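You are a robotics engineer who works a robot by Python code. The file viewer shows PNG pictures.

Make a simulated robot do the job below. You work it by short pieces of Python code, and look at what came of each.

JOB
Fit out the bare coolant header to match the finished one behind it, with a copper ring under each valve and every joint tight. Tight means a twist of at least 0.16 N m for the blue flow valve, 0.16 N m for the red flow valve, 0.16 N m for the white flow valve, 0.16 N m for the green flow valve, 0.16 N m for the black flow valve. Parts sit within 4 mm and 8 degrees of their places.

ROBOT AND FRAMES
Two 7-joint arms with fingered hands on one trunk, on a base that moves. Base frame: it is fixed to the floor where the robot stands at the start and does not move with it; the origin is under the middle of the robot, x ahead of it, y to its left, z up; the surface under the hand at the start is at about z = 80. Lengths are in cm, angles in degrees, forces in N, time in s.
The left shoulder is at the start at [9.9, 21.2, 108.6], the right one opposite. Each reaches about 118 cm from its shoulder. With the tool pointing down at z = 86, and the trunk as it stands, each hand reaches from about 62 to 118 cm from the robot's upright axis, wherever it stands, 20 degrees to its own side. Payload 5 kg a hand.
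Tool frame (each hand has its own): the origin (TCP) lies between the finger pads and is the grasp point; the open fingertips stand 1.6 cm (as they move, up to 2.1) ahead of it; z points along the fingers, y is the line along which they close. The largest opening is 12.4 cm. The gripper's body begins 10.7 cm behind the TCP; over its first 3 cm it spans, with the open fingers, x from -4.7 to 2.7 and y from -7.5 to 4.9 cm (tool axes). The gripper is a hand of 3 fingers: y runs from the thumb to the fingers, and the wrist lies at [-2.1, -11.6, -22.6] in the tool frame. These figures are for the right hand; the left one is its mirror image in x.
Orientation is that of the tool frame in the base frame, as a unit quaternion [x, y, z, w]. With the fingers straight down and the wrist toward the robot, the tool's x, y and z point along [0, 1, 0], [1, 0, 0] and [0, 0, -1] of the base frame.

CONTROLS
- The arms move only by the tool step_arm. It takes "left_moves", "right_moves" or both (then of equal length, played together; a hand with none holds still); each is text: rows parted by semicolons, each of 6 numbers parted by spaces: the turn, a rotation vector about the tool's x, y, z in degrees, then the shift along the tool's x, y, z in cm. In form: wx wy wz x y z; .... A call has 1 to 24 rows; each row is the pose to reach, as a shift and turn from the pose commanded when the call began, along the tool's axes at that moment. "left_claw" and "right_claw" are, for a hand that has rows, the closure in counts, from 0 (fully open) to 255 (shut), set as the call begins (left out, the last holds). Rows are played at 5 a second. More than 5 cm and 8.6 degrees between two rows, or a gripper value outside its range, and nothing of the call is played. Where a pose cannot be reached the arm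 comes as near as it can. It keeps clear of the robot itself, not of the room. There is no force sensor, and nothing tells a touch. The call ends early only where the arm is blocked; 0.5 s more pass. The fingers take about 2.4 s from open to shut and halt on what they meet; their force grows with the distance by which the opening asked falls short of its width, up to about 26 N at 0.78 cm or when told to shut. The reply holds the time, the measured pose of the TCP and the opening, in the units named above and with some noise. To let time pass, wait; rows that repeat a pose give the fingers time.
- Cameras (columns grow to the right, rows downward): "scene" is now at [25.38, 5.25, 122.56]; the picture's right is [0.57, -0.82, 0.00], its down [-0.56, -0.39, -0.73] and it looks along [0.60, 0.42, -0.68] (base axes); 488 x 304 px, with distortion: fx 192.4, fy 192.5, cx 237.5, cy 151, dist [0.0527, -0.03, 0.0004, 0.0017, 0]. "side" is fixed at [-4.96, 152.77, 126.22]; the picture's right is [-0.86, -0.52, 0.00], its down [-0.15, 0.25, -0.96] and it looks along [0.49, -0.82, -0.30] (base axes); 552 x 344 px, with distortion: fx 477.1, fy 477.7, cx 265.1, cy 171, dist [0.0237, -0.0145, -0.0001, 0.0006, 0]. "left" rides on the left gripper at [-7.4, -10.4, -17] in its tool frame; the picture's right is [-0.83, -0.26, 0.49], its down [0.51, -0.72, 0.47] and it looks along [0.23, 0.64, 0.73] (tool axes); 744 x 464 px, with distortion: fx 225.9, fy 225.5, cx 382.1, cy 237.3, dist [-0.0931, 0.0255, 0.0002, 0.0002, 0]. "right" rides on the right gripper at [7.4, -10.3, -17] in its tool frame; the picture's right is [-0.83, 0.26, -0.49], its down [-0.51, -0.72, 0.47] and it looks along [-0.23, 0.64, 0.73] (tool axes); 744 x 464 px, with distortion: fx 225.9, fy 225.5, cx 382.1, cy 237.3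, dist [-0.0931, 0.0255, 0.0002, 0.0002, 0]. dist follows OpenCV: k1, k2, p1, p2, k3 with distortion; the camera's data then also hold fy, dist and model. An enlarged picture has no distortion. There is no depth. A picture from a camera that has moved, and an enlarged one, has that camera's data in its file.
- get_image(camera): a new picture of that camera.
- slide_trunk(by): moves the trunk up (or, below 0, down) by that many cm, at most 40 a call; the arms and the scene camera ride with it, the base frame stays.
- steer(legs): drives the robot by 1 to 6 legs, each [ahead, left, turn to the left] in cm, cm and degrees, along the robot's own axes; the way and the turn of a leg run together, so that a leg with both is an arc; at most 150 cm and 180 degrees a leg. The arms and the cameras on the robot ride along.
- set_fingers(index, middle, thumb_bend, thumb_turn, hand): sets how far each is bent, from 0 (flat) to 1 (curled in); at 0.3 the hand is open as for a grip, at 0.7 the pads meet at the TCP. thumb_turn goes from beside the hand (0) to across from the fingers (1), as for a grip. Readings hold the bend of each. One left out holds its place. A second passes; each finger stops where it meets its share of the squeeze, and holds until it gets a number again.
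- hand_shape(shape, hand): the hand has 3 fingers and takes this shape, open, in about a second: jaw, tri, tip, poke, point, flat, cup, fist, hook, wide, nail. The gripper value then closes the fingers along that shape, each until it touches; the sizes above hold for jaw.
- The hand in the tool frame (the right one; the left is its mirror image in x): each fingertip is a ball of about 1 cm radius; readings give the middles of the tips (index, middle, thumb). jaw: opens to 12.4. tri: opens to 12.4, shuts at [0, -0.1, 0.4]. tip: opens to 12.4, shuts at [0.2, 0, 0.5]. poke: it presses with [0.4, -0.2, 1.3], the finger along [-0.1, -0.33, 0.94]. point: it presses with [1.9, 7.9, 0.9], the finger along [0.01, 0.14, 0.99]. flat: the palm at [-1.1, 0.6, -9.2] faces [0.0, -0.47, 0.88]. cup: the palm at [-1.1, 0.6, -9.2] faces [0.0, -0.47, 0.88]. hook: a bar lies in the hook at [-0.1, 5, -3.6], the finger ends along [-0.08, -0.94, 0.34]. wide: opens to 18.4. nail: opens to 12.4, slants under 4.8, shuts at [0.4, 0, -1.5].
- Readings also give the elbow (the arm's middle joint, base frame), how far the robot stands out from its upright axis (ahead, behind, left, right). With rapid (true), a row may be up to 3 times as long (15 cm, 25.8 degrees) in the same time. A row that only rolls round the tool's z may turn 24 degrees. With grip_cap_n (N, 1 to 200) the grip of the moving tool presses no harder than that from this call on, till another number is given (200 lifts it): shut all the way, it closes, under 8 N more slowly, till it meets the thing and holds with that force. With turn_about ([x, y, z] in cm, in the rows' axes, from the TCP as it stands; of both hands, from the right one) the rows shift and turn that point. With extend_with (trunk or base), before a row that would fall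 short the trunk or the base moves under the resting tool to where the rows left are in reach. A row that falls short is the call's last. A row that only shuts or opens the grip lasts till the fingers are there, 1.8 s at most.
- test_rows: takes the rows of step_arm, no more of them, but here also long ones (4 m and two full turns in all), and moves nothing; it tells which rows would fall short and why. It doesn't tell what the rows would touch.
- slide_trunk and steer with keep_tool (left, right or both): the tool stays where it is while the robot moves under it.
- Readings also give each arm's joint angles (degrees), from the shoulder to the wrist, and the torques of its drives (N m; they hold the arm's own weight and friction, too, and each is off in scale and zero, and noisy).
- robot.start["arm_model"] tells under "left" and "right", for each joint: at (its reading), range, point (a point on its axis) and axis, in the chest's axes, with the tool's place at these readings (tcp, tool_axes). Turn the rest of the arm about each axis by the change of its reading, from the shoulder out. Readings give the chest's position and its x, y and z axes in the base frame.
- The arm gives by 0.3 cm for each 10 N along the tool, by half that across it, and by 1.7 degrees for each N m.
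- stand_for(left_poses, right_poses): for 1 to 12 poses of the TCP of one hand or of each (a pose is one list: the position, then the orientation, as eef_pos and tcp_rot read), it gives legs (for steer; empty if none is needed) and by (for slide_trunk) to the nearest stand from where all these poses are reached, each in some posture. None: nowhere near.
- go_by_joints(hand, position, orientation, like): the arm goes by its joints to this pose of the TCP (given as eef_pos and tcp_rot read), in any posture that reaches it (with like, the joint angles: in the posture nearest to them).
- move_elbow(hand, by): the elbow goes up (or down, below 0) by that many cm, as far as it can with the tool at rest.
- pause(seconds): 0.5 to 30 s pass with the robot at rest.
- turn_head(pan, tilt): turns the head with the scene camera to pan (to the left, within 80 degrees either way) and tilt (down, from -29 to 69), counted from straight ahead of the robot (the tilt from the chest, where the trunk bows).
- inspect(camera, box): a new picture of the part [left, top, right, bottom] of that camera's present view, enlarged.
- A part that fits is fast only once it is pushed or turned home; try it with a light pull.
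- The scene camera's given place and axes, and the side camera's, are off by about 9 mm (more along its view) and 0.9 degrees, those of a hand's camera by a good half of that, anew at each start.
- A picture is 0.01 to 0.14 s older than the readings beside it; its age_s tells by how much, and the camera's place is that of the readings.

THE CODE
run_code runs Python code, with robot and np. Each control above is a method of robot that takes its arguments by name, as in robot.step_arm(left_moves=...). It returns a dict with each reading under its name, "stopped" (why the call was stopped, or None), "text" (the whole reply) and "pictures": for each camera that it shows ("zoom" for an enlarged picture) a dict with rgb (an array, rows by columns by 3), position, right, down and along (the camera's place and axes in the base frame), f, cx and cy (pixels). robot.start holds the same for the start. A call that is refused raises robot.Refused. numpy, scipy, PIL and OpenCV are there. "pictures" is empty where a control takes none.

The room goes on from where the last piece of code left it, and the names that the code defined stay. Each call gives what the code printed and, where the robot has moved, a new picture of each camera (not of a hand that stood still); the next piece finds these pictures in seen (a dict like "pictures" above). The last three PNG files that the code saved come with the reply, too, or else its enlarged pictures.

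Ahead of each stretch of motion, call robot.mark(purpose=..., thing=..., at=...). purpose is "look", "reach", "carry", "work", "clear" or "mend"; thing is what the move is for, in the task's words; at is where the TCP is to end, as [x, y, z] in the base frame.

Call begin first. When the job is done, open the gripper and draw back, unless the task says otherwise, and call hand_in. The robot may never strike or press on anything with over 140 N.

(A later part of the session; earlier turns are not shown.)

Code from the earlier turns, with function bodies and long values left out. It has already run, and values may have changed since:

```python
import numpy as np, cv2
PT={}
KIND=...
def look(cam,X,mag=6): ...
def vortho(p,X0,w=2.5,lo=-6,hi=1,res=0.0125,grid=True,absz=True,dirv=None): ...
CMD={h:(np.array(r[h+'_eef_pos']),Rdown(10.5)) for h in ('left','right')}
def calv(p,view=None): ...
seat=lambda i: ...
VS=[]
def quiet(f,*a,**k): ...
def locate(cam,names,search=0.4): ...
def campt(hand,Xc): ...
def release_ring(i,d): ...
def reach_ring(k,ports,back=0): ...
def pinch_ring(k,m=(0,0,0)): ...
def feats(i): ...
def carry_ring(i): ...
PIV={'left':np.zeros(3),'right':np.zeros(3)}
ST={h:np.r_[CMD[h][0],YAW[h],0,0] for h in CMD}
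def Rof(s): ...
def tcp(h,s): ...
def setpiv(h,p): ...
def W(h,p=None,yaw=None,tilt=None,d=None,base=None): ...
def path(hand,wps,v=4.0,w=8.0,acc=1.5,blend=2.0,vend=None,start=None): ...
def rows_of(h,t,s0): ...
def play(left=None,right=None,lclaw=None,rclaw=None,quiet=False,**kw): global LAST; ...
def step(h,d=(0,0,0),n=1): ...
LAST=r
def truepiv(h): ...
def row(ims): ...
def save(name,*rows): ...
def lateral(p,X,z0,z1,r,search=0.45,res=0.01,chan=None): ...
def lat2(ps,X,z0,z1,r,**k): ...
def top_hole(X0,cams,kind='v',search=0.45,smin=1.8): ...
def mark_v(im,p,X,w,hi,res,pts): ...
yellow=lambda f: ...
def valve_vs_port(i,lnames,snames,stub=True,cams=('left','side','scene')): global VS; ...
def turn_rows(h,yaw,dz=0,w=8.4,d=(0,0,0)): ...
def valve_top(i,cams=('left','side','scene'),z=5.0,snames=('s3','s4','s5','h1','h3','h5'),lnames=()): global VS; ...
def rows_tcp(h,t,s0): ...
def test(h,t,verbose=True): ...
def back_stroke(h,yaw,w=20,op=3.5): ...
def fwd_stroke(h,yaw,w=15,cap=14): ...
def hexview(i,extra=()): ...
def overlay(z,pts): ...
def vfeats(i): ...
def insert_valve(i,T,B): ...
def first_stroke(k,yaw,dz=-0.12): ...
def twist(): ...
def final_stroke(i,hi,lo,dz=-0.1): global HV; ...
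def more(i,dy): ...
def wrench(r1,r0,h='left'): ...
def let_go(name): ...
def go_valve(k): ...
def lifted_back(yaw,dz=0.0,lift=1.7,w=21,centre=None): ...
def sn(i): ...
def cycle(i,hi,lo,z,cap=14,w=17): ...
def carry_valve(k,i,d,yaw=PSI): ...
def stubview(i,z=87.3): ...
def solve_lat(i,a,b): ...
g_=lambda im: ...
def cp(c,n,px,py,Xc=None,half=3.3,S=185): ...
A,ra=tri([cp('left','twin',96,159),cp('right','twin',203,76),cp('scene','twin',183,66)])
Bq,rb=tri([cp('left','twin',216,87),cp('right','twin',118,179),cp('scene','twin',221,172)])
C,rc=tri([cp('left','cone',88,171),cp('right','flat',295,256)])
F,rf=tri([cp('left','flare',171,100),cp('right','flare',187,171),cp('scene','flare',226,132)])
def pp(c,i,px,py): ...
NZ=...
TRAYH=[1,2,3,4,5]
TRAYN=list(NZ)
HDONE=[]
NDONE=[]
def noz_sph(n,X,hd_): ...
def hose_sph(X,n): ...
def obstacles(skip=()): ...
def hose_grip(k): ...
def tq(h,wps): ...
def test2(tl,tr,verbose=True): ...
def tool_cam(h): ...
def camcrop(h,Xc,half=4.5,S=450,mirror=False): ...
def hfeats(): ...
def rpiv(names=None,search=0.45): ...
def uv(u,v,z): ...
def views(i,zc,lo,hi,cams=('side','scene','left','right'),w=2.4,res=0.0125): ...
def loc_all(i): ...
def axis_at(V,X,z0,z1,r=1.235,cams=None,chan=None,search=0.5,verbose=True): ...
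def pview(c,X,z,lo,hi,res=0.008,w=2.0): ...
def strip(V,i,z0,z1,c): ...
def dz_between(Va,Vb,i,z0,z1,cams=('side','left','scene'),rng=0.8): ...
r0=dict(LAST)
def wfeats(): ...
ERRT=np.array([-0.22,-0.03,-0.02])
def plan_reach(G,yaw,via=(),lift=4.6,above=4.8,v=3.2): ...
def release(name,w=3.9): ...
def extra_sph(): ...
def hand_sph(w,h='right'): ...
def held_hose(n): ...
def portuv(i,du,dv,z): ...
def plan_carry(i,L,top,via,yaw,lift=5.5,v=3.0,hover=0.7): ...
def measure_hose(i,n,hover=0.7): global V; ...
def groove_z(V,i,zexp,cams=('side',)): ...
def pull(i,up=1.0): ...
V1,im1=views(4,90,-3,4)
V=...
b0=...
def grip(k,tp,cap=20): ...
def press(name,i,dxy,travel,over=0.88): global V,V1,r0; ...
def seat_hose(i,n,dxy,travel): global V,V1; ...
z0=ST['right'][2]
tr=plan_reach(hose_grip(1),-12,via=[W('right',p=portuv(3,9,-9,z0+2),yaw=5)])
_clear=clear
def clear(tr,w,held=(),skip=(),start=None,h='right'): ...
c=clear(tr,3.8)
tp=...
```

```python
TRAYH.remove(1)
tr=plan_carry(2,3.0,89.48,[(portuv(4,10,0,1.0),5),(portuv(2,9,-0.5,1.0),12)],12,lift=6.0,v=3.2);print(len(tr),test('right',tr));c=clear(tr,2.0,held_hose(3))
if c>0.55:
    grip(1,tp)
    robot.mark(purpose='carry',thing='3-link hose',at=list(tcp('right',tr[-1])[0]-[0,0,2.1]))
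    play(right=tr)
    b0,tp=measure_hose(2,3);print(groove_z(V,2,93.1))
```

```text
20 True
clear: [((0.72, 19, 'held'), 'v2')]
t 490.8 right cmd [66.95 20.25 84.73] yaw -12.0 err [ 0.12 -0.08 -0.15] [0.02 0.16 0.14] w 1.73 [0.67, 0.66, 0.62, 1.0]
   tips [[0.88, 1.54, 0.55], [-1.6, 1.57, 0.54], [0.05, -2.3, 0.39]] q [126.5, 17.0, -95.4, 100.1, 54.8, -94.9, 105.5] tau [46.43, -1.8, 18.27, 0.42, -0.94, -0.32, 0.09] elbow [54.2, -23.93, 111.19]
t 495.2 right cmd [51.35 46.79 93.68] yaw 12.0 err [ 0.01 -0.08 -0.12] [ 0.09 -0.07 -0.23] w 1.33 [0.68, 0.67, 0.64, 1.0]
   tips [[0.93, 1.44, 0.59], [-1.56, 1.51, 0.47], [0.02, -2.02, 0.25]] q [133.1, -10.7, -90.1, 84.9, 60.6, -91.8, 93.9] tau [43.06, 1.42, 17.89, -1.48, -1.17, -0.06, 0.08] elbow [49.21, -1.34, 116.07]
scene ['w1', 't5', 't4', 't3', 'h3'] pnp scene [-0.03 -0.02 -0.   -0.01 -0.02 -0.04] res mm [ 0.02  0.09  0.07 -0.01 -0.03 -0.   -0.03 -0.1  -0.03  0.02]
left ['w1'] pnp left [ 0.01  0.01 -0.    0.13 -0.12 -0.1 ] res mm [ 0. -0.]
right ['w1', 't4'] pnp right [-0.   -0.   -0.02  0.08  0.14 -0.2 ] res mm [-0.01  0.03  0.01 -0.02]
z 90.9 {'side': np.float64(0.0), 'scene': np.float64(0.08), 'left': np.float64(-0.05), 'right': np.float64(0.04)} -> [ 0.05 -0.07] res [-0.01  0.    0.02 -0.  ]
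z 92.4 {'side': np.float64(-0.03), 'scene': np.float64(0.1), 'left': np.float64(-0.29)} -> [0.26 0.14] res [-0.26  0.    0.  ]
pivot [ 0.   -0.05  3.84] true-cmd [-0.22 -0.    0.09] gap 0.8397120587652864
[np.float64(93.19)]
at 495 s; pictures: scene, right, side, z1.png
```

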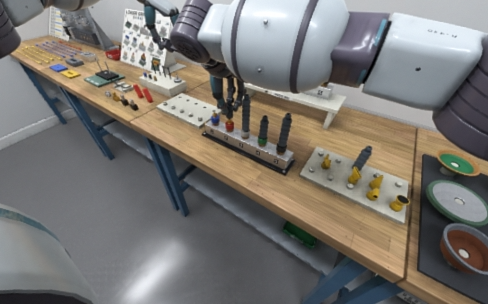

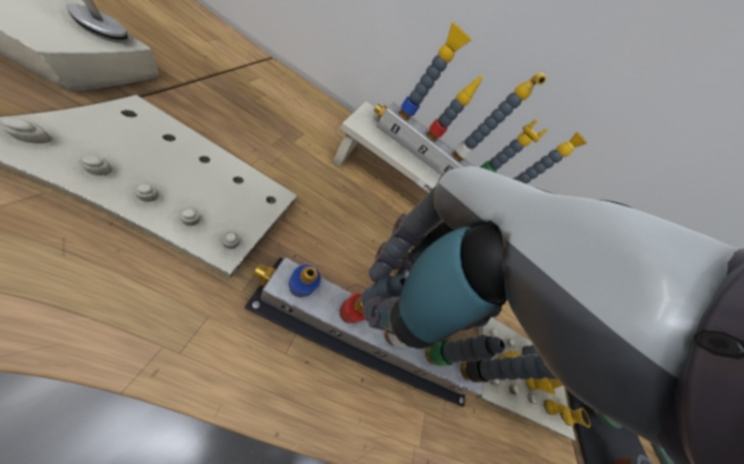

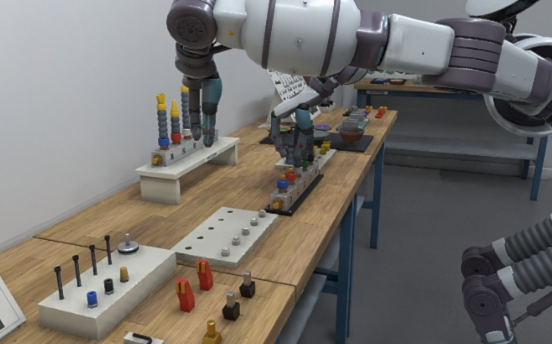

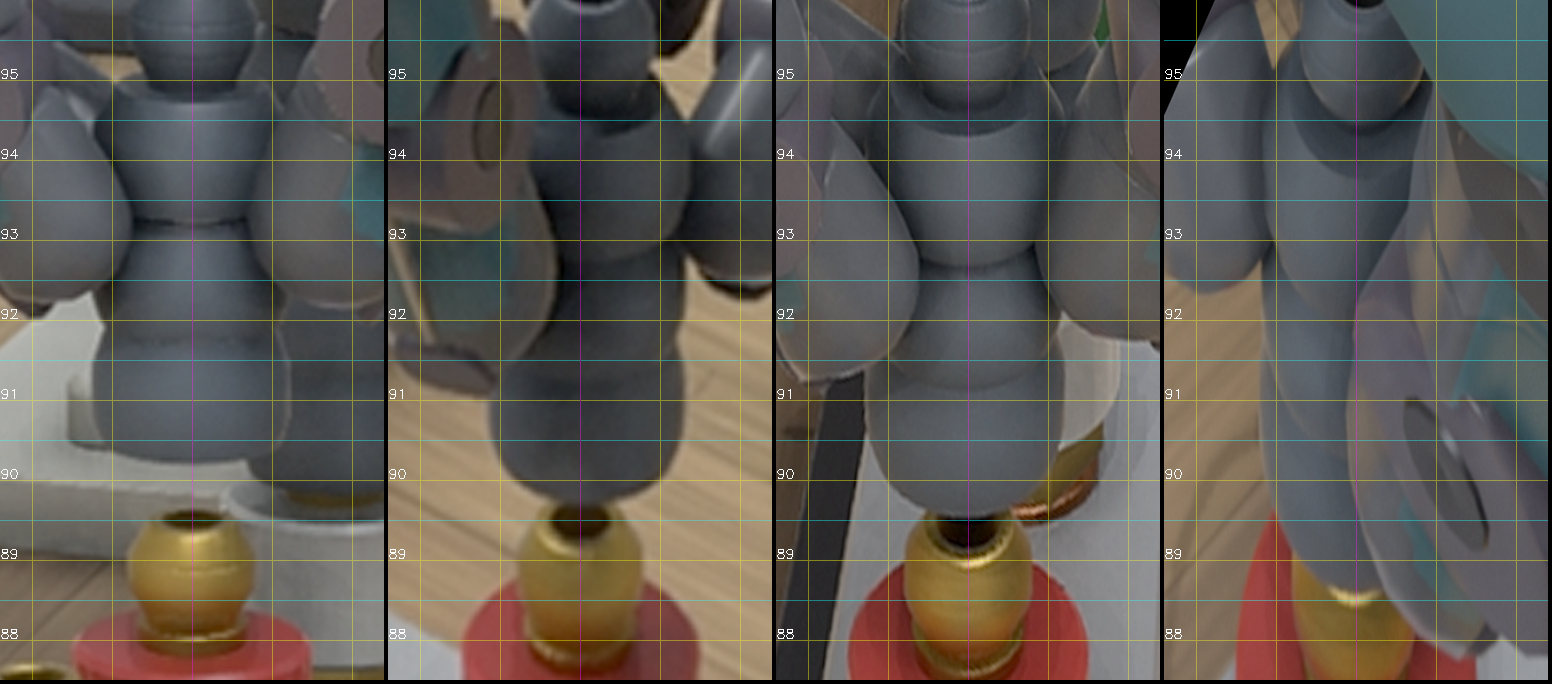

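```python
def seat_hose(i,n,dxy,travel,up=1.15):
    global V,V1
    press('%d-link hose'%n,i,dxy,travel,over=0.9)
    V1,im1=views(i,90,-3,4);g=groove_z(V1,i,91.0);print('groove',g)
    if abs(g[0]-90.95)<0.08:
        pull(i,up);V,im2=views(i,90,-3,4);print('groove',groove_z(V,i,91.0),dz_between(V1,V,i,88.6,90.0));save('z1.png',im1,im2)
    else: save('z1.png',im1)
seat_hose(2,3,-b0,2.24)
```

```text
t 497.3 right cmd [51.3  46.86 90.54] yaw 12.0 err [ 0.08 -0.05  0.71] [ 0.2  -0.31 -0.23] w 1.46 [0.68, 0.67, 0.64, 1.0]
   tips [[0.87, 1.44, 0.34], [-1.58, 1.5, 0.42], [0.02, -1.87, 0.34]] q [131.2, -10.8, -91.2, 85.1, 58.7, -91.1, 94.7] tau [32.87, -0.76, 9.29, 0.39, 1.5, -0.55, -0.22] elbow [49.43, -0.97, 114.7]
by torques: F [ -2.4   -0.74 -17.45] M [-0.36 -0.08 -0.2 ] | spring-back [ 0.02  0.1  -2.31] [ 0.11 -0.23 -0.  ]
groove [np.float64(90.9)]
t 498.6 right cmd [51.3  46.86 91.69] yaw 12.0 err [ 0.04 -0.03 -0.24] [-0.07 -0.09 -0.07] w 1.27 [0.67, 0.66, 0.64, 1.0]
   tips [[0.82, 1.41, 0.51], [-1.63, 1.48, 0.56], [0.02, -1.87, 0.34]] q [131.3, -10.9, -90.9, 85.1, 58.9, -91.6, 94.5] tau [44.2, 1.06, 18.4, -1.21, -1.41, -0.06, 0.11] elbow [49.46, -0.96, 114.5]
by torques: F [-0.8  -0.15  1.45] M [ 0.05 -0.26 -0.03] | spring-back [-0.02  0.12 -2.11] [-0.16 -0.02  0.16]
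groove [np.float64(90.95)] [('side', np.float64(0.03), 0.83), ('left', np.float64(0.11), 0.84), ('scene', np.float64(0.12), 0.89)]
at 499 s; pictures: scene, right, side, z1.png
```

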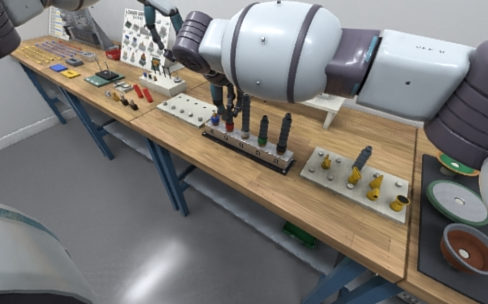

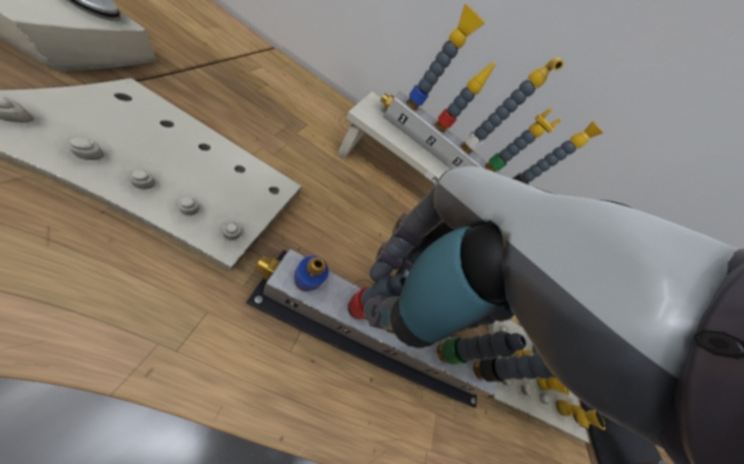

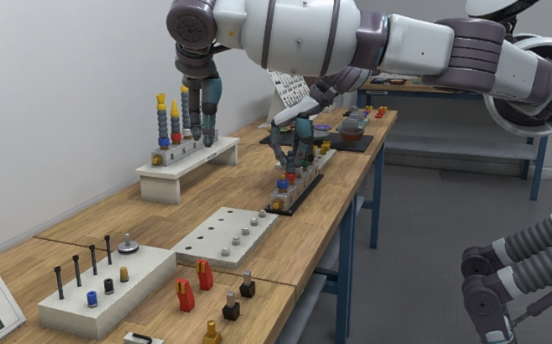

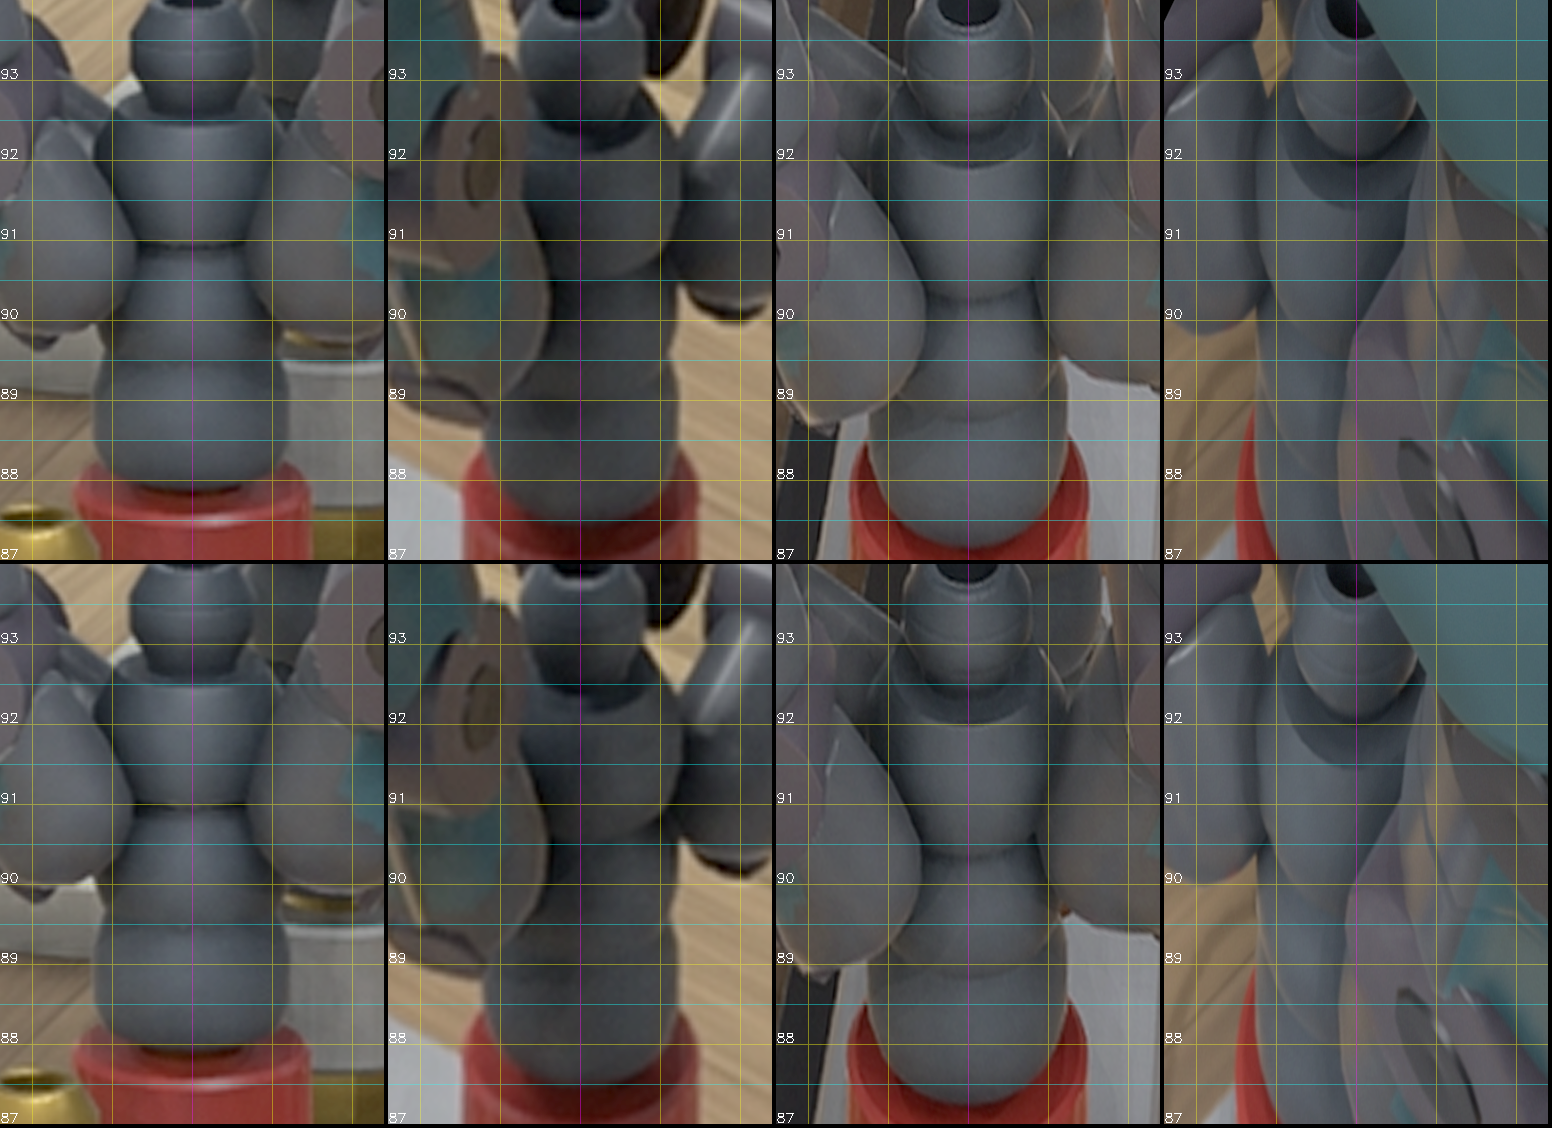

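```python
HDONE.append(2);PT['t2']=PT['w2']+[0,0,4.54]
release('3-link hose')
z0=ST['right'][2]
tr=plan_reach(hose_grip(3),12,via=[W('right',p=portuv(2,9.5,-0.5,z0+5.8)),W('right',p=portuv(5,10,0,95.5))],v=3.6);print(len(tr),test('right',tr));c=clear(tr,3.8)
if c>0.3:
    robot.mark(purpose='reach',thing='5-link hose',at=list(tcp('right',tr[-1])[0]))
    play(right=tr)
    tp=rpiv(hfeats());print('to grip',tp-hose_grip(3))
    quiet(locate,'scene',['w1','t3','t4','t5']);quiet(locate,'left',['w1','t3','t5'])
    print(top_hole(PT['t2'],('scene','left','side'),'h'),PT['t2'])
    save('z1.png',[g_(look('right',tp,4)['rgb']),g_(look('scene',tp,6)['rgb'])])
```

```text
22 True
clear: [((0.57, 20, 'hand'), 'h3'), ((0.62, 0, 'hand'), 'H2'), ((1.32, 21, 'hand'), 'flat')]
t 504.8 right cmd [68.75 10.04 87.72] yaw 12.0 err [ 0.12  0.03 -0.26] [-0.07 -0.09  0.02] w 3.89 [0.57, 0.57, 0.58, 1.0]
   tips [[0.92, 2.93, 0.47], [-1.6, 2.93, 0.59], [-0.03, -3.11, 0.39]] q [128.0, 34.9, -92.6, 110.8, 55.2, -79.2, 78.7] tau [43.95, -1.58, 18.79, 0.04, -1.09, 0.27, 0.12] elbow [51.43, -38.34, 111.3]
true-cmd [-0.18  0.1  -0.1 ] true-reading [-0.3   0.08  0.16]
to grip [ 0.04  0.13 -0.08]
(array([51.15, 46.48, 94.01]), [0.0, 0.01, 0.01]) [51.16 46.47 94.02]
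at 505 s; pictures: scene, right, side, z1.png
```

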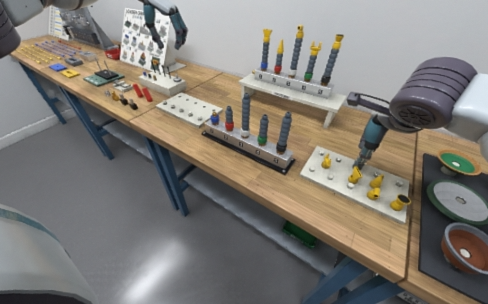

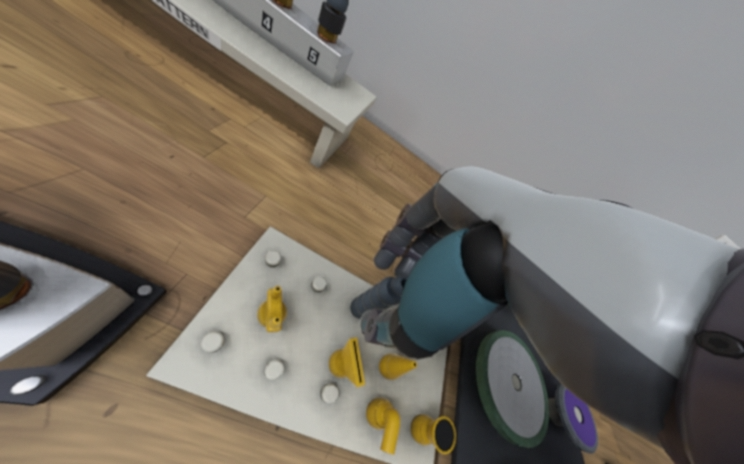

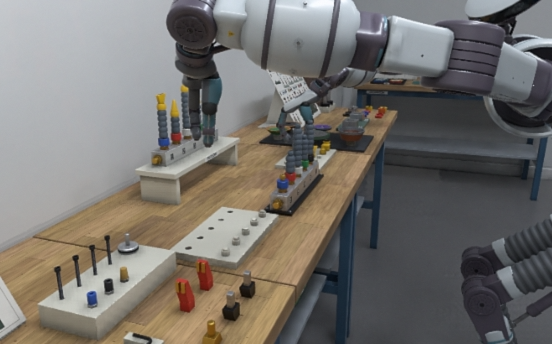

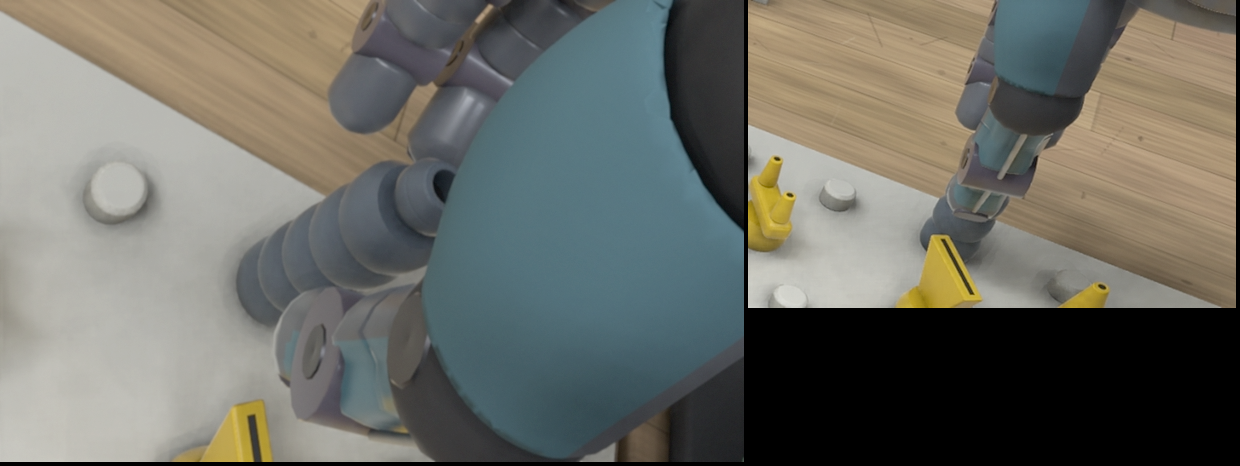

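```python
TRAYH.remove(3)
tr=plan_carry(1,6.0,89.48,[(portuv(5,9.5,0,1.0),18),(portuv(2,7.5,1.5,1.0),28)],28,lift=6.0,v=3.6);print(len(tr),test('right',tr+[W('right',d=[0,0,-3],base=tr[-1])]));c=clear(tr,2.0,held_hose(5))
if c>0.55:
    grip(3,tp)
    robot.mark(purpose='carry',thing='5-link hose',at=list(tcp('right',tr[-1])[0]-[0,0,2.1]))
    play(right=tr)
    b0,tp=measure_hose(1,5);print(groove_z(V,1,93.1))
```

```text
23 True
clear: [((0.72, 22, 'held'), 'v1')]
t 506.3 right cmd [68.75 10.04 87.72] yaw 12.0 err [ 0.13  0.02 -0.26] [-0.07 -0.09 -0.07] w 1.6 [0.67, 0.64, 0.65, 1.0]
   tips [[0.85, 1.47, 0.49], [-1.61, 1.87, 0.37], [-0.01, -1.71, 0.26]] q [128.0, 34.9, -92.6, 110.8, 55.2, -79.2, 78.7] tau [43.88, -2.06, 18.82, 0.06, -1.01, 0.24, 0.12] elbow [51.43, -38.34, 111.3]
t 511.5 right cmd [50.07 53.06 96.68] yaw 28.0 err [ 0.12 -0.06 -0.16] [ 0.   0.  -0.1] w 1.51 [0.68, 0.65, 0.66, 1.0]
   tips [[0.89, 1.38, 0.4], [-1.61, 1.87, 0.37], [0.02, -1.62, 0.33]] q [133.3, -15.0, -87.6, 77.5, 61.5, -82.8, 77.1] tau [43.32, 2.69, 18.01, -1.57, -0.92, 0.21, 0.08] elbow [47.53, 1.71, 116.96]
scene ['t5', 't4', 't3', 't2'] pnp scene [-0.01  0.01 -0.01 -0.02 -0.   -0.01] res mm [ 0.05 -0.06 -0.08  0.05 -0.02 -0.    0.04  0.  ]
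left ['t2'] pnp left [ 0.    0.   -0.    0.06 -0.07 -0.07] res mm [ 0. -0.]
right ['t4', 't3'] pnp right [-0.01  0.01 -0.01 -0.02 -0.16 -0.03] res mm [ 0.05  0.02 -0.06 -0.02]
z 90.9 {'side': np.float64(0.0), 'scene': np.float64(0.14), 'left': np.float64(-0.04), 'right': np.float64(0.01)} -> [ 0.05 -0.04] res [-0.03 -0.08  0.    0.02]
z 92.4 {'side': np.float64(-0.1), 'scene': np.float64(0.19), 'left': np.float64(-0.13)} -> [ 0.17 -0.09] res [-0.  0.  0.]
pivot [-0.06  0.07  6.73] true-cmd [-0.28  0.12 -0.02] gap 0.7310888085883249
[np.float64(93.24)]
at 511 s; pictures: scene, right, side, z1.png
```

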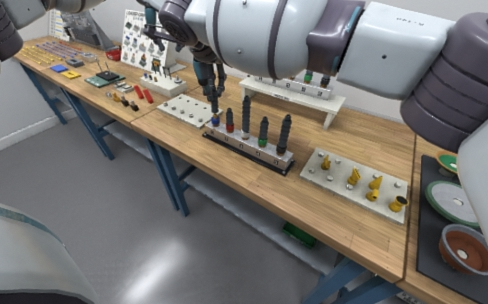

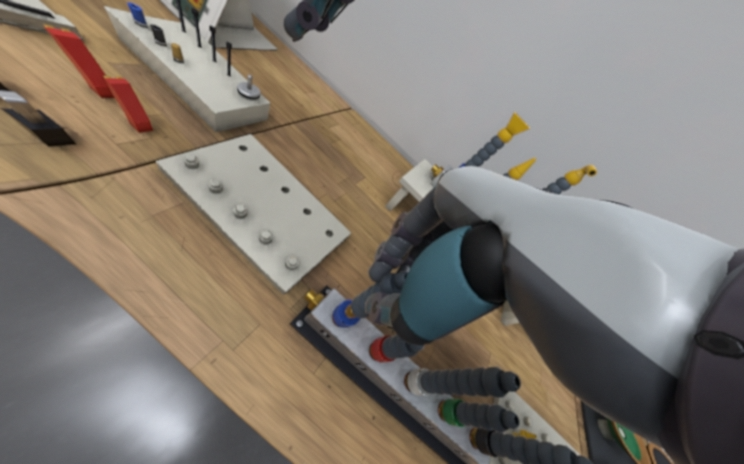

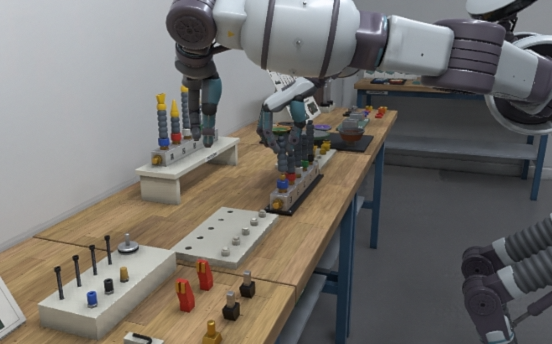

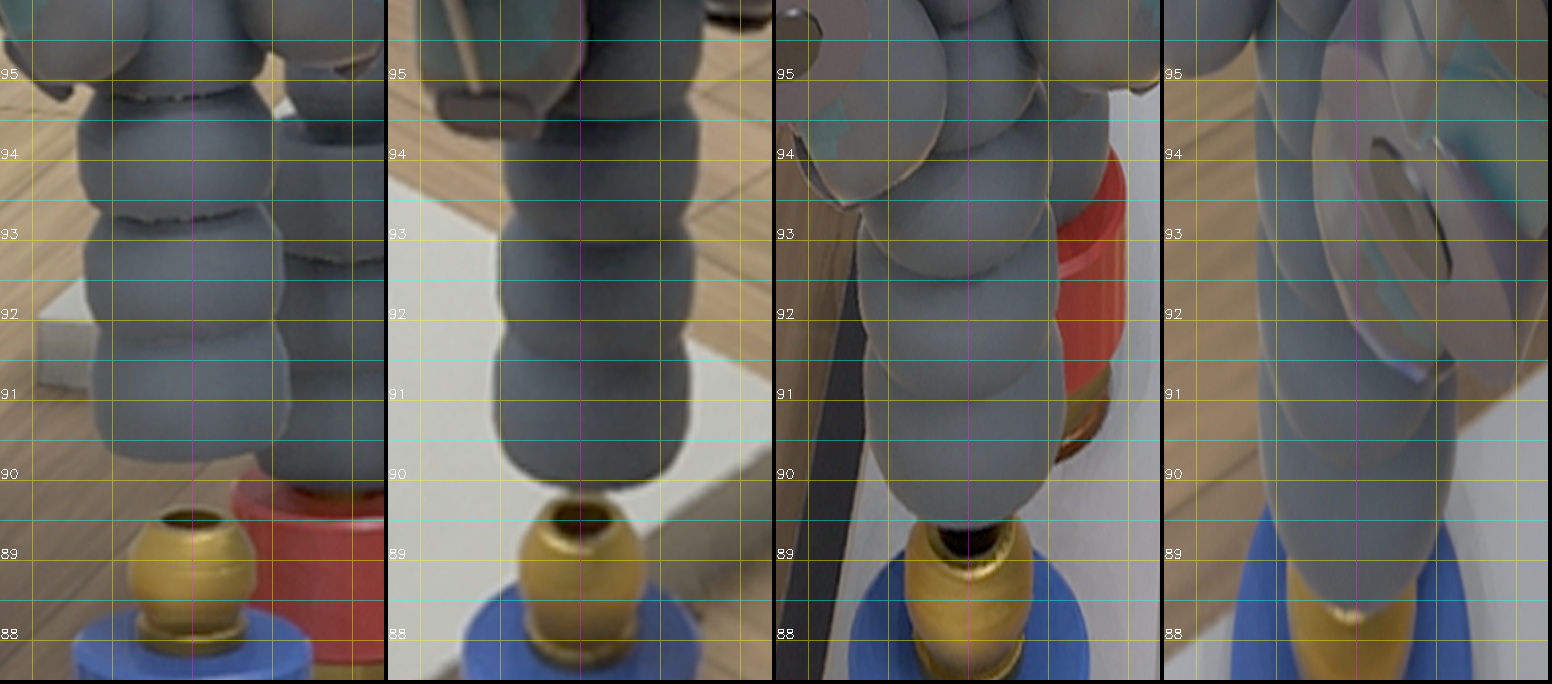

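```python
w=PT['w1']
b0=axis_at(V,w,90.8,91.2,cams=['side','scene','left'])
b1=axis_at(V,w,92.3,92.7,cams=['side','scene','left'])
b2=axis_at(V,w,93.8,94.2,cams=['side','scene'])
sl=(b2-b0)/3;print(np.degrees(sl),np.degrees((b1-b0)/1.5))
def upright(sl,Bw,tp):
    """turn about the held part's foot Bw so that a lean sl (dx,dy per cm) vanishes"""
    R=Rof(ST['right']);setpiv('right',PIV['right']+R.T@(Bw-tp))
    om=np.array([sl[1],-sl[0],0]);return ST['right'][4:]+np.degrees(R.T@om)[:2]
```

```text
z 91.0 {'side': np.float64(0.0), 'scene': np.float64(0.14), 'left': np.float64(-0.04)} -> [ 0.08 -0.13] res [-0.01  0.    0.01]
z 92.5 {'side': np.float64(-0.1), 'scene': np.float64(0.19), 'left': np.float64(-0.13)} -> [ 0.17 -0.09] res [-0.  0.  0.]
z 94.0 {'side': np.float64(-0.22), 'scene': np.float64(0.26)} -> [ 0.28 -0.06] res [0. 0.]
[3.86 1.45] [3.36 1.44]
at 511 s; pictures: none, as the robot has not moved
```

```python
def press(name,i,dxy,travel,over=0.9,tilt=None,yaw=None,pre=0.45):
    global r0
    m=np.r_[dxy,-(travel+over)];r0=dict(LAST)
    robot.mark(purpose='work',thing=name,at=list(tcp('right',W('right',d=np.r_[dxy,-travel],tilt=tilt,yaw=yaw))[0]))
    play(right=path('right',[W('right',d=np.r_[dxy,-pre],tilt=tilt,yaw=yaw),W('right',d=m,tilt=tilt,yaw=yaw)],v=0.5,w=1.8,acc=0.35,vend=0.15,blend=0.2))
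    wrench(LAST,r0,'right');quiet(loc_all,i)
foot=np.r_[w[:2]+b0-0.7*sl,90.3]
tl=upright(sl,foot,tp);print(tl,PIV['right'])
press('5-link hose',1,(w-foot)[:2],2.3,tilt=tl)
V1,im1=views(1,90,-3,4);g=groove_z(V1,1,91.0);print('groove',g)
if abs(g[0]-90.92)<0.08:
    pull(1,1.2);V,im2=views(1,90,-3,4);print('groove',groove_z(V,1,91.0),dz_between(V1,V,1,88.6,90.6));save('z1.png',im1,im2)
else: save('z1.png',im1)
```

```text
[-4.09 -0.53] [-0.6  -0.07  6.36]
t 513.7 right cmd [49.61 53.05 93.46] yaw 28.0 err [ 0.17 -0.07  0.64] [ 0.14 -0.16 -0.16] w 1.58 [0.68, 0.65, 0.66, 1.0]
   tips [[0.89, 1.38, 0.4], [-1.55, 1.8, 0.38], [0.07, -1.48, 0.28]] q [131.9, -14.7, -90.1, 80.8, 55.9, -82.0, 81.3] tau [33.22, 0.27, 10.75, 0.48, 0.78, -0.45, -0.05] elbow [47.7, 2.11, 115.66]
by torques: F [ -2.53  -1.25 -17.1 ] M [ 0.47 -1.19 -0.2 ] | spring-back [-0.41 -0.02 -2.42] [ 1.59 -4.03 -0.06]
groove [np.float64(90.88)]
t 514.8 right cmd [49.61 53.05 94.66] yaw 28.0 err [ 0.21 -0.11 -0.42] [-0.09  0.11 -0.17] w 1.5 [0.68, 0.65, 0.66, 1.0]
   tips [[0.89, 1.38, 0.4], [-1.55, 1.8, 0.38], [0.12, -1.61, 0.34]] q [133.3, -14.7, -90.2, 80.8, 57.4, -81.9, 81.2] tau [45.72, 3.33, 21.12, -1.65, -1.88, 0.33, 0.18] elbow [47.79, 1.93, 116.18]
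by torques: F [-0.51 -1.38  4.92] M [ 0.53 -0.41  0.05] | spring-back [-0.37 -0.06 -2.28] [ 1.35 -3.76 -0.06]
groove [np.float64(90.91)] [('side', np.float64(0.03), 0.8), ('left', np.float64(0.04), 0.91), ('scene', np.float64(0.04), 0.77)]
at 515 s; pictures: scene, right, side, z1.png
```

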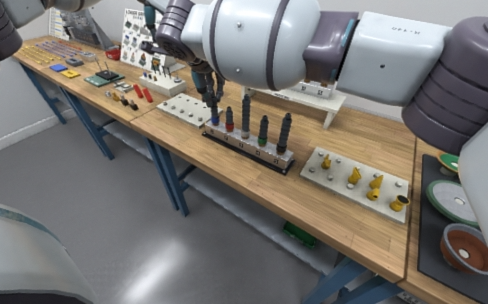

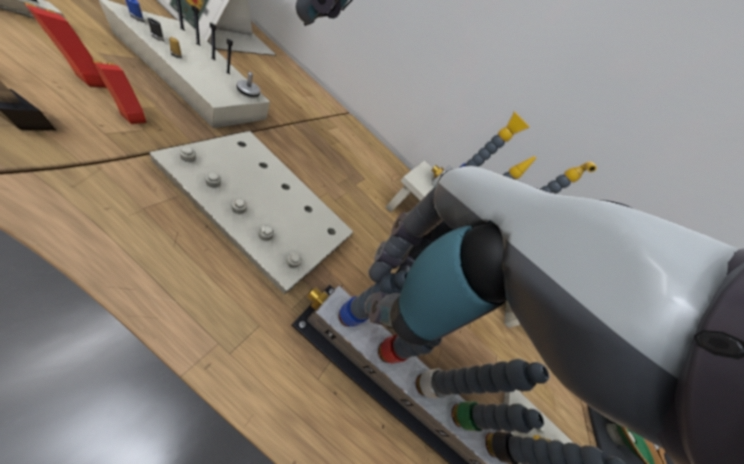

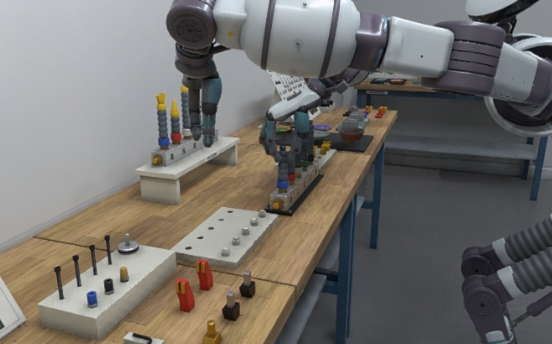

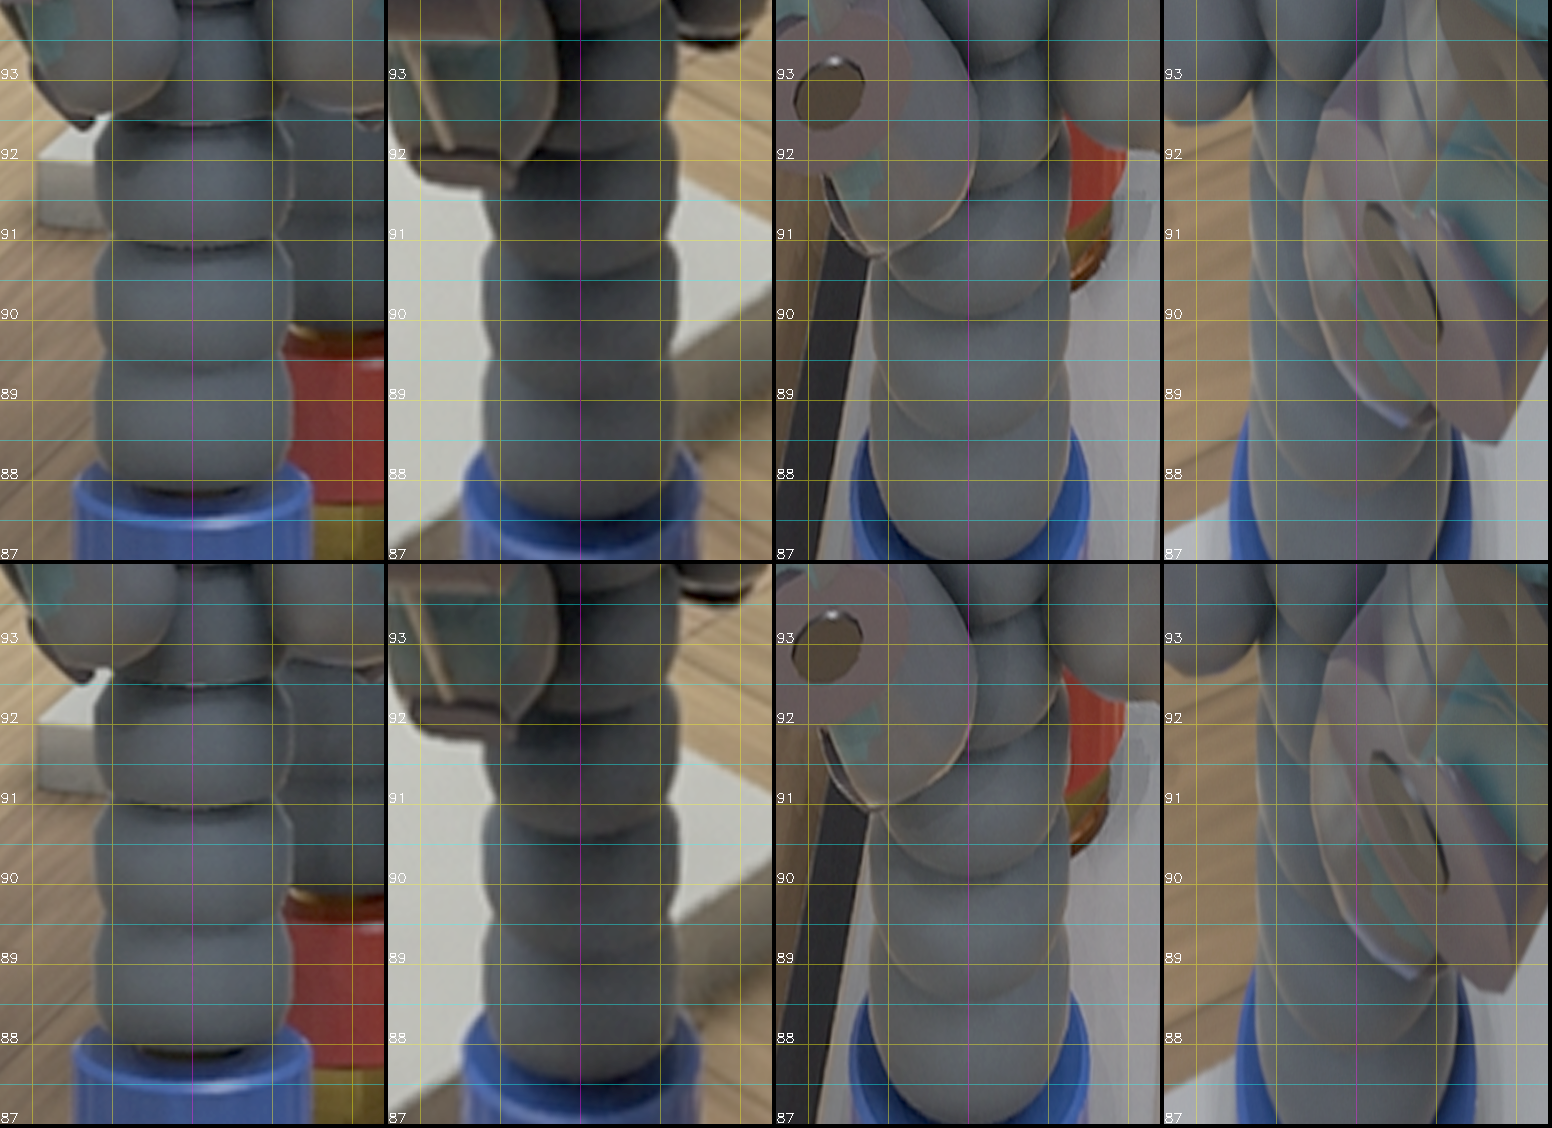

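```python
HDONE.append(1);PT['t1']=PT['w1']+[0,0,7.54]
KIND['c']=dict(KIND['h'],r0=0.14);KIND['f']=dict(KIND['h'],r0=1.17)
PT['c1']=C.copy();PT['c2']=A.copy();PT['c3']=Bq.copy();PT['f1']=F.copy()
NFEAT={'cone':['c1'],'twin':['c2','c3'],'flare':['f1'],'flat':[],'elbow':[]}
def hfeats(): return [f for n in TRAYN for f in NFEAT[n]]
PEGS=[PT['h%d'%k][:2] for k in range(1,6)]+[uv(-8.39,-5.2*j,0)[:2] for j in range(3)]
_obst=obstacles
def obstacles(skip=()):
    o=_obst(skip);pg=PEGS+[NZ[n][:2] for n in NZ if n not in TRAYN and n not in skip]
    for j,p in enumerate(pg): o['peg%d'%j]=[(np.r_[p+0.35*np.array([np.cos(a),np.sin(a)]),81.75],0.37) for a in np.arange(0,6.2,0.78)]
    return o
setpiv('right',[-0.36,-0.05,0.45])
keep=list(TRAYN)
import io,contextlib
def cl0(n,yaw,w):
    s=np.r_[NZ[n][:2],82.55,yaw,0,0]
    with contextlib.redirect_stdout(io.StringIO()) as f: c=_clear([s],w,(),(n,),s+[0,0,5,0,0,0],'right')
    return c
for n,port in (('flare',5),('cone',2),('flat',1),('elbow',3),('twin',4)):
    print(n,[(y,min(cl0(n,y,3.7),cl0(n,y,1.5))) for y in range(-60,141,10)])
    TRAYN.remove(n);NDONE.append(port)
TRAYN[:]=keep;NDONE[:]=[]
```

```text
flare [(-60, -0.56), (-50, -0.36), (-40, -0.01), (-30, 0.56), (-20, 1.25), (-10, 1.95), (0, 2.3), (10, 1.88), (20, 1.24), (30, 0.5), (40, -0.14), (50, -0.51), (60, -0.02), (70, -0.49), (80, -1.08), (90, -1.52), (100, -1.54), (110, -1.38), (120, -1.52), (130, -1.5), (140, -1.22)]
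cone [(-60, -0.59), (-50, -0.76), (-40, -0.8), (-30, -0.39), (-20, -0.27), (-10, -0.34), (0, -0.61), (10, -1.22), (20, -1.29), (30, -0.73), (40, -0.3), (50, -0.01), (60, 0.39), (70, 0.52), (80, -0.36), (90, -1.06), (100, -1.16), (110, -1.34), (120, -1.36), (130, -1.3), (140, -1.34)]
flat [(-60, 0.66), (-50, 0.37), (-40, 0.37), (-30, 0.44), (-20, 0.14), (-10, -0.22), (0, -0.47), (10, -0.57), (20, -0.56), (30, -0.49), (40, -0.22), (50, -0.03), (60, 0.2), (70, -0.08), (80, -0.19), (90, 0.11), (100, 0.57), (110, 0.15), (120, -0.05), (130, -0.33), (140, -0.54)]
elbow [(-60, 0.28), (-50, 0.4), (-40, 0.44), (-30, -0.0), (-20, -0.28), (-10, -0.35), (0, -0.15), (10, 0.16), (20, -0.14), (30, -0.32), (40, -0.3), (50, -0.01), (60, 0.4), (70, 0.43), (80, 0.29), (90, 0.33), (100, 0.65), (110, 0.36), (120, 0.28), (130, 0.4), (140, 0.76)]
twin [(-60, -1.0), (-50, -0.4), (-40, 0.25), (-30, -0.43), (-20, -1.98), (-10, -1.08), (0, 0.25), (10, 0.33), (20, 0.33), (30, 0.36), (40, 0.34), (50, 0.23), (60, 0.3), (70, 0.44), (80, 0.74), (90, 1.16), (100, 1.04), (110, 0.58), (120, 0.22), (130, 0.0), (140, -0.01)]
at 515 s; pictures: none, as the robot has not moved
```

```python
def noz_grip(n): return np.r_[NZ[n][:2],82.56]
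def plan_reach_n(n,yaw,via=(),lift=5.8,above=6.0,v=3.6,stop=0.0):
    e=W('right',p=noz_grip(n)-ERRT+[0,0,stop],yaw=yaw,tilt=(0,0))
    wp=[W('right',d=[0,0,lift])]+list(via)+[W('right',d=[0,0,above],base=e),e]
    return path('right',wp,v=v,acc=0.8,blend=2.2,vend=0.35)
ERRT=np.array([-0.21,0.04,-0.06])
release('5-link hose')
tr=plan_reach_n('flare',8,via=[W('right',p=portuv(3,0.5,1,103.2),tilt=(0,0)),W('right',p=portuv(5,0.5,-3.5,102),yaw=20,tilt=(0,0))],lift=7.0,above=6.5,stop=0.4)
print(len(tr),test('right',tr));c=clear(tr,3.8)
if c>0.2:
    robot.mark(purpose='reach',thing='flared nozzle',at=list(tcp('right',tr[-1])[0]-[0,0,0.4]))
    play(right=tr)
    tp=rpiv(hfeats());print('to grip',tp-noz_grip('flare'))
    quiet(locate,'scene',['t2','t3','t4','t5']);quiet(locate,'left',['t2','t3','t5'])
    print(top_hole(PT['t1'],('scene','left','side'),'h'),PT['t1'])
    save('z1.png',[g_(look('right',tp,4)['rgb']),g_(look('scene',tp,6)['rgb'])],VS)
```

```text
27 True
clear: [((0.45, 0, 'hand'), 'H1'), ((0.45, 24, 'hand'), 'flare')]
t 523.2 right cmd [62.45 -1.84 83.47] yaw 8.0 err [ 0.03 -0.   -0.22] [ 0.01 -0.16  0.03] w 3.9 [0.58, 0.57, 0.58, 1.0]
   tips [[0.96, 2.91, 0.56], [-1.64, 2.89, 0.44], [0.02, -3.14, 0.41]] q [124.5, 49.9, -95.1, 126.6, 49.0, -80.2, 84.0] tau [37.39, -1.57, 17.15, 1.42, -1.09, 0.17, 0.14] elbow [45.75, -49.65, 109.38]
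true-cmd [-0.28 -0.    0.01] true-reading [-0.31  0.    0.23]
to grip [-0.07 -0.04  0.47]
(array([49.96, 52.76, 97.03]), [0.02, 0.0, 0.01]) [49.97 52.77 97.02]
at 523 s; pictures: scene, right, side, z1.png
```

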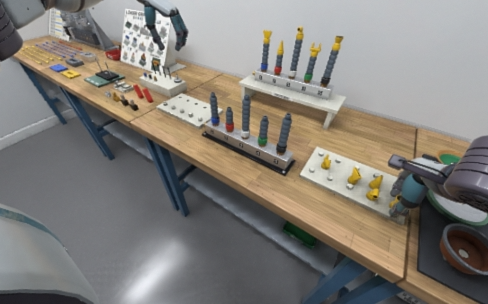

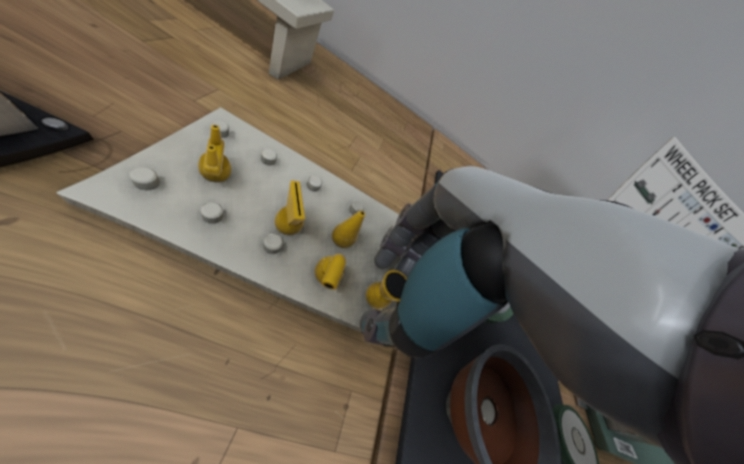

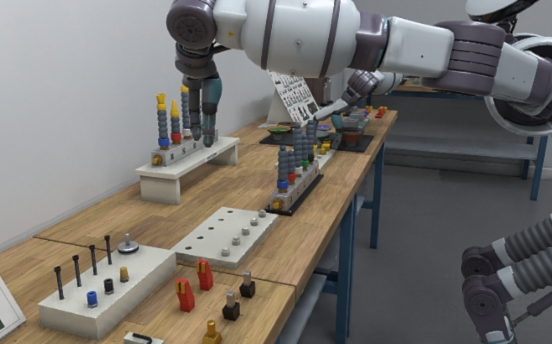

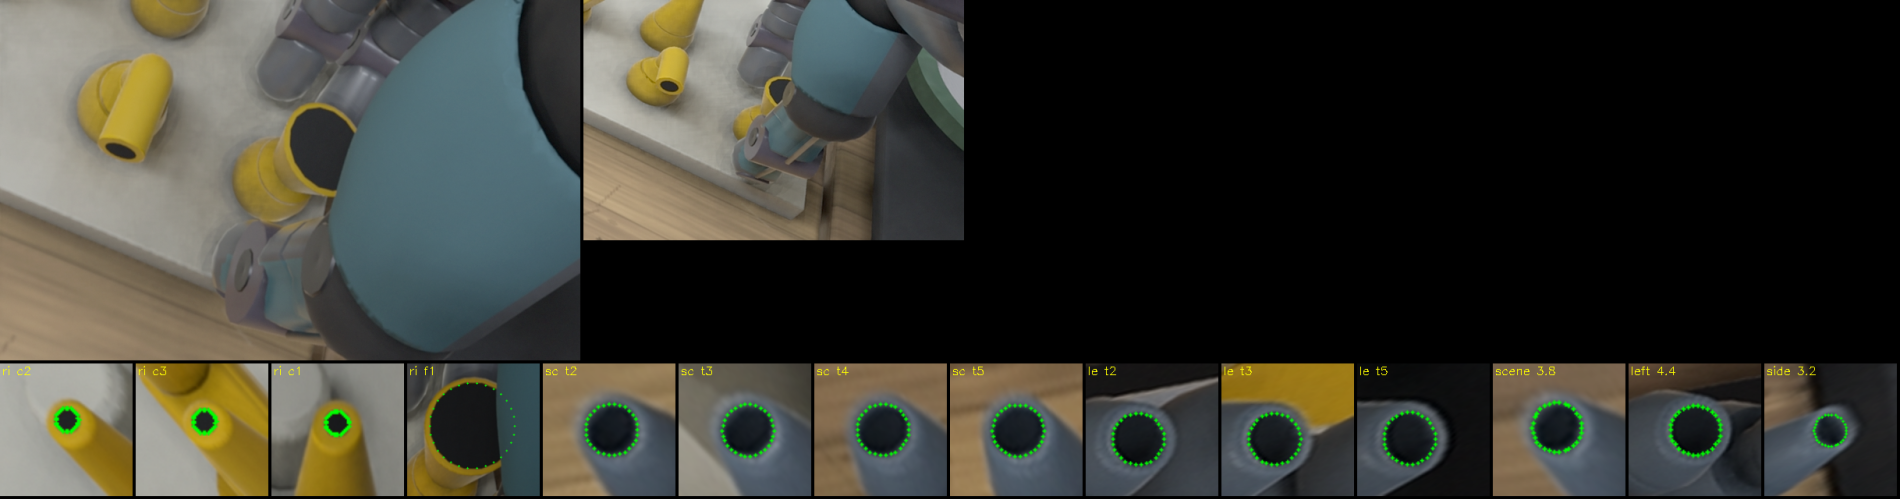

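```python
m=noz_grip('flare')-tp
play(right=path('right',[W('right',d=m)],v=0.4,acc=0.4,vend=0.25),quiet=True)
play(right=step('right'),rclaw=255,grip_cap_n=20)
tp=rpiv(['c1','c2','c3']);print('to grip',tp-noz_grip('flare'))
quiet(locate,'scene',['t1','t2','t3','t4','t5','c1','c2','c3'])
print(top_hole(PT['f1'],('scene','right'),'f'),PT['f1'])
X=np.r_[NZ['flare'][:2],83]
save('z1.png',[g_(look('right',tp,5)['rgb'])]+[g_(vortho(calv(look(c,X)),X,2.5,-4,3.5,0.0125)) for c in ('right','scene')])
```

```text
t 526.5 right cmd [62.51 -1.79 83.  ] yaw 8.0 err [ 0.04  0.02 -0.19] [ 0.01 -0.16  0.03] w 1.15 [0.67, 0.66, 0.65, 1.0]
   tips [[0.86, 1.42, 0.51], [-1.63, 1.51, 0.46], [0.0, -1.98, 0.37]] q [124.1, 49.8, -95.2, 126.4, 48.6, -80.0, 84.0] tau [38.34, -1.25, 17.25, 0.75, -1.28, -0.09, 0.05] elbow [45.81, -49.34, 109.09]
true-cmd [-0.19  0.04 -0.01] true-reading [-0.23  0.01  0.18]
to grip [ 0.09  0.04 -0.02]
(None, None) [62.24 -2.16 84.98]
at 527 s; pictures: scene, right, side, z1.png
```

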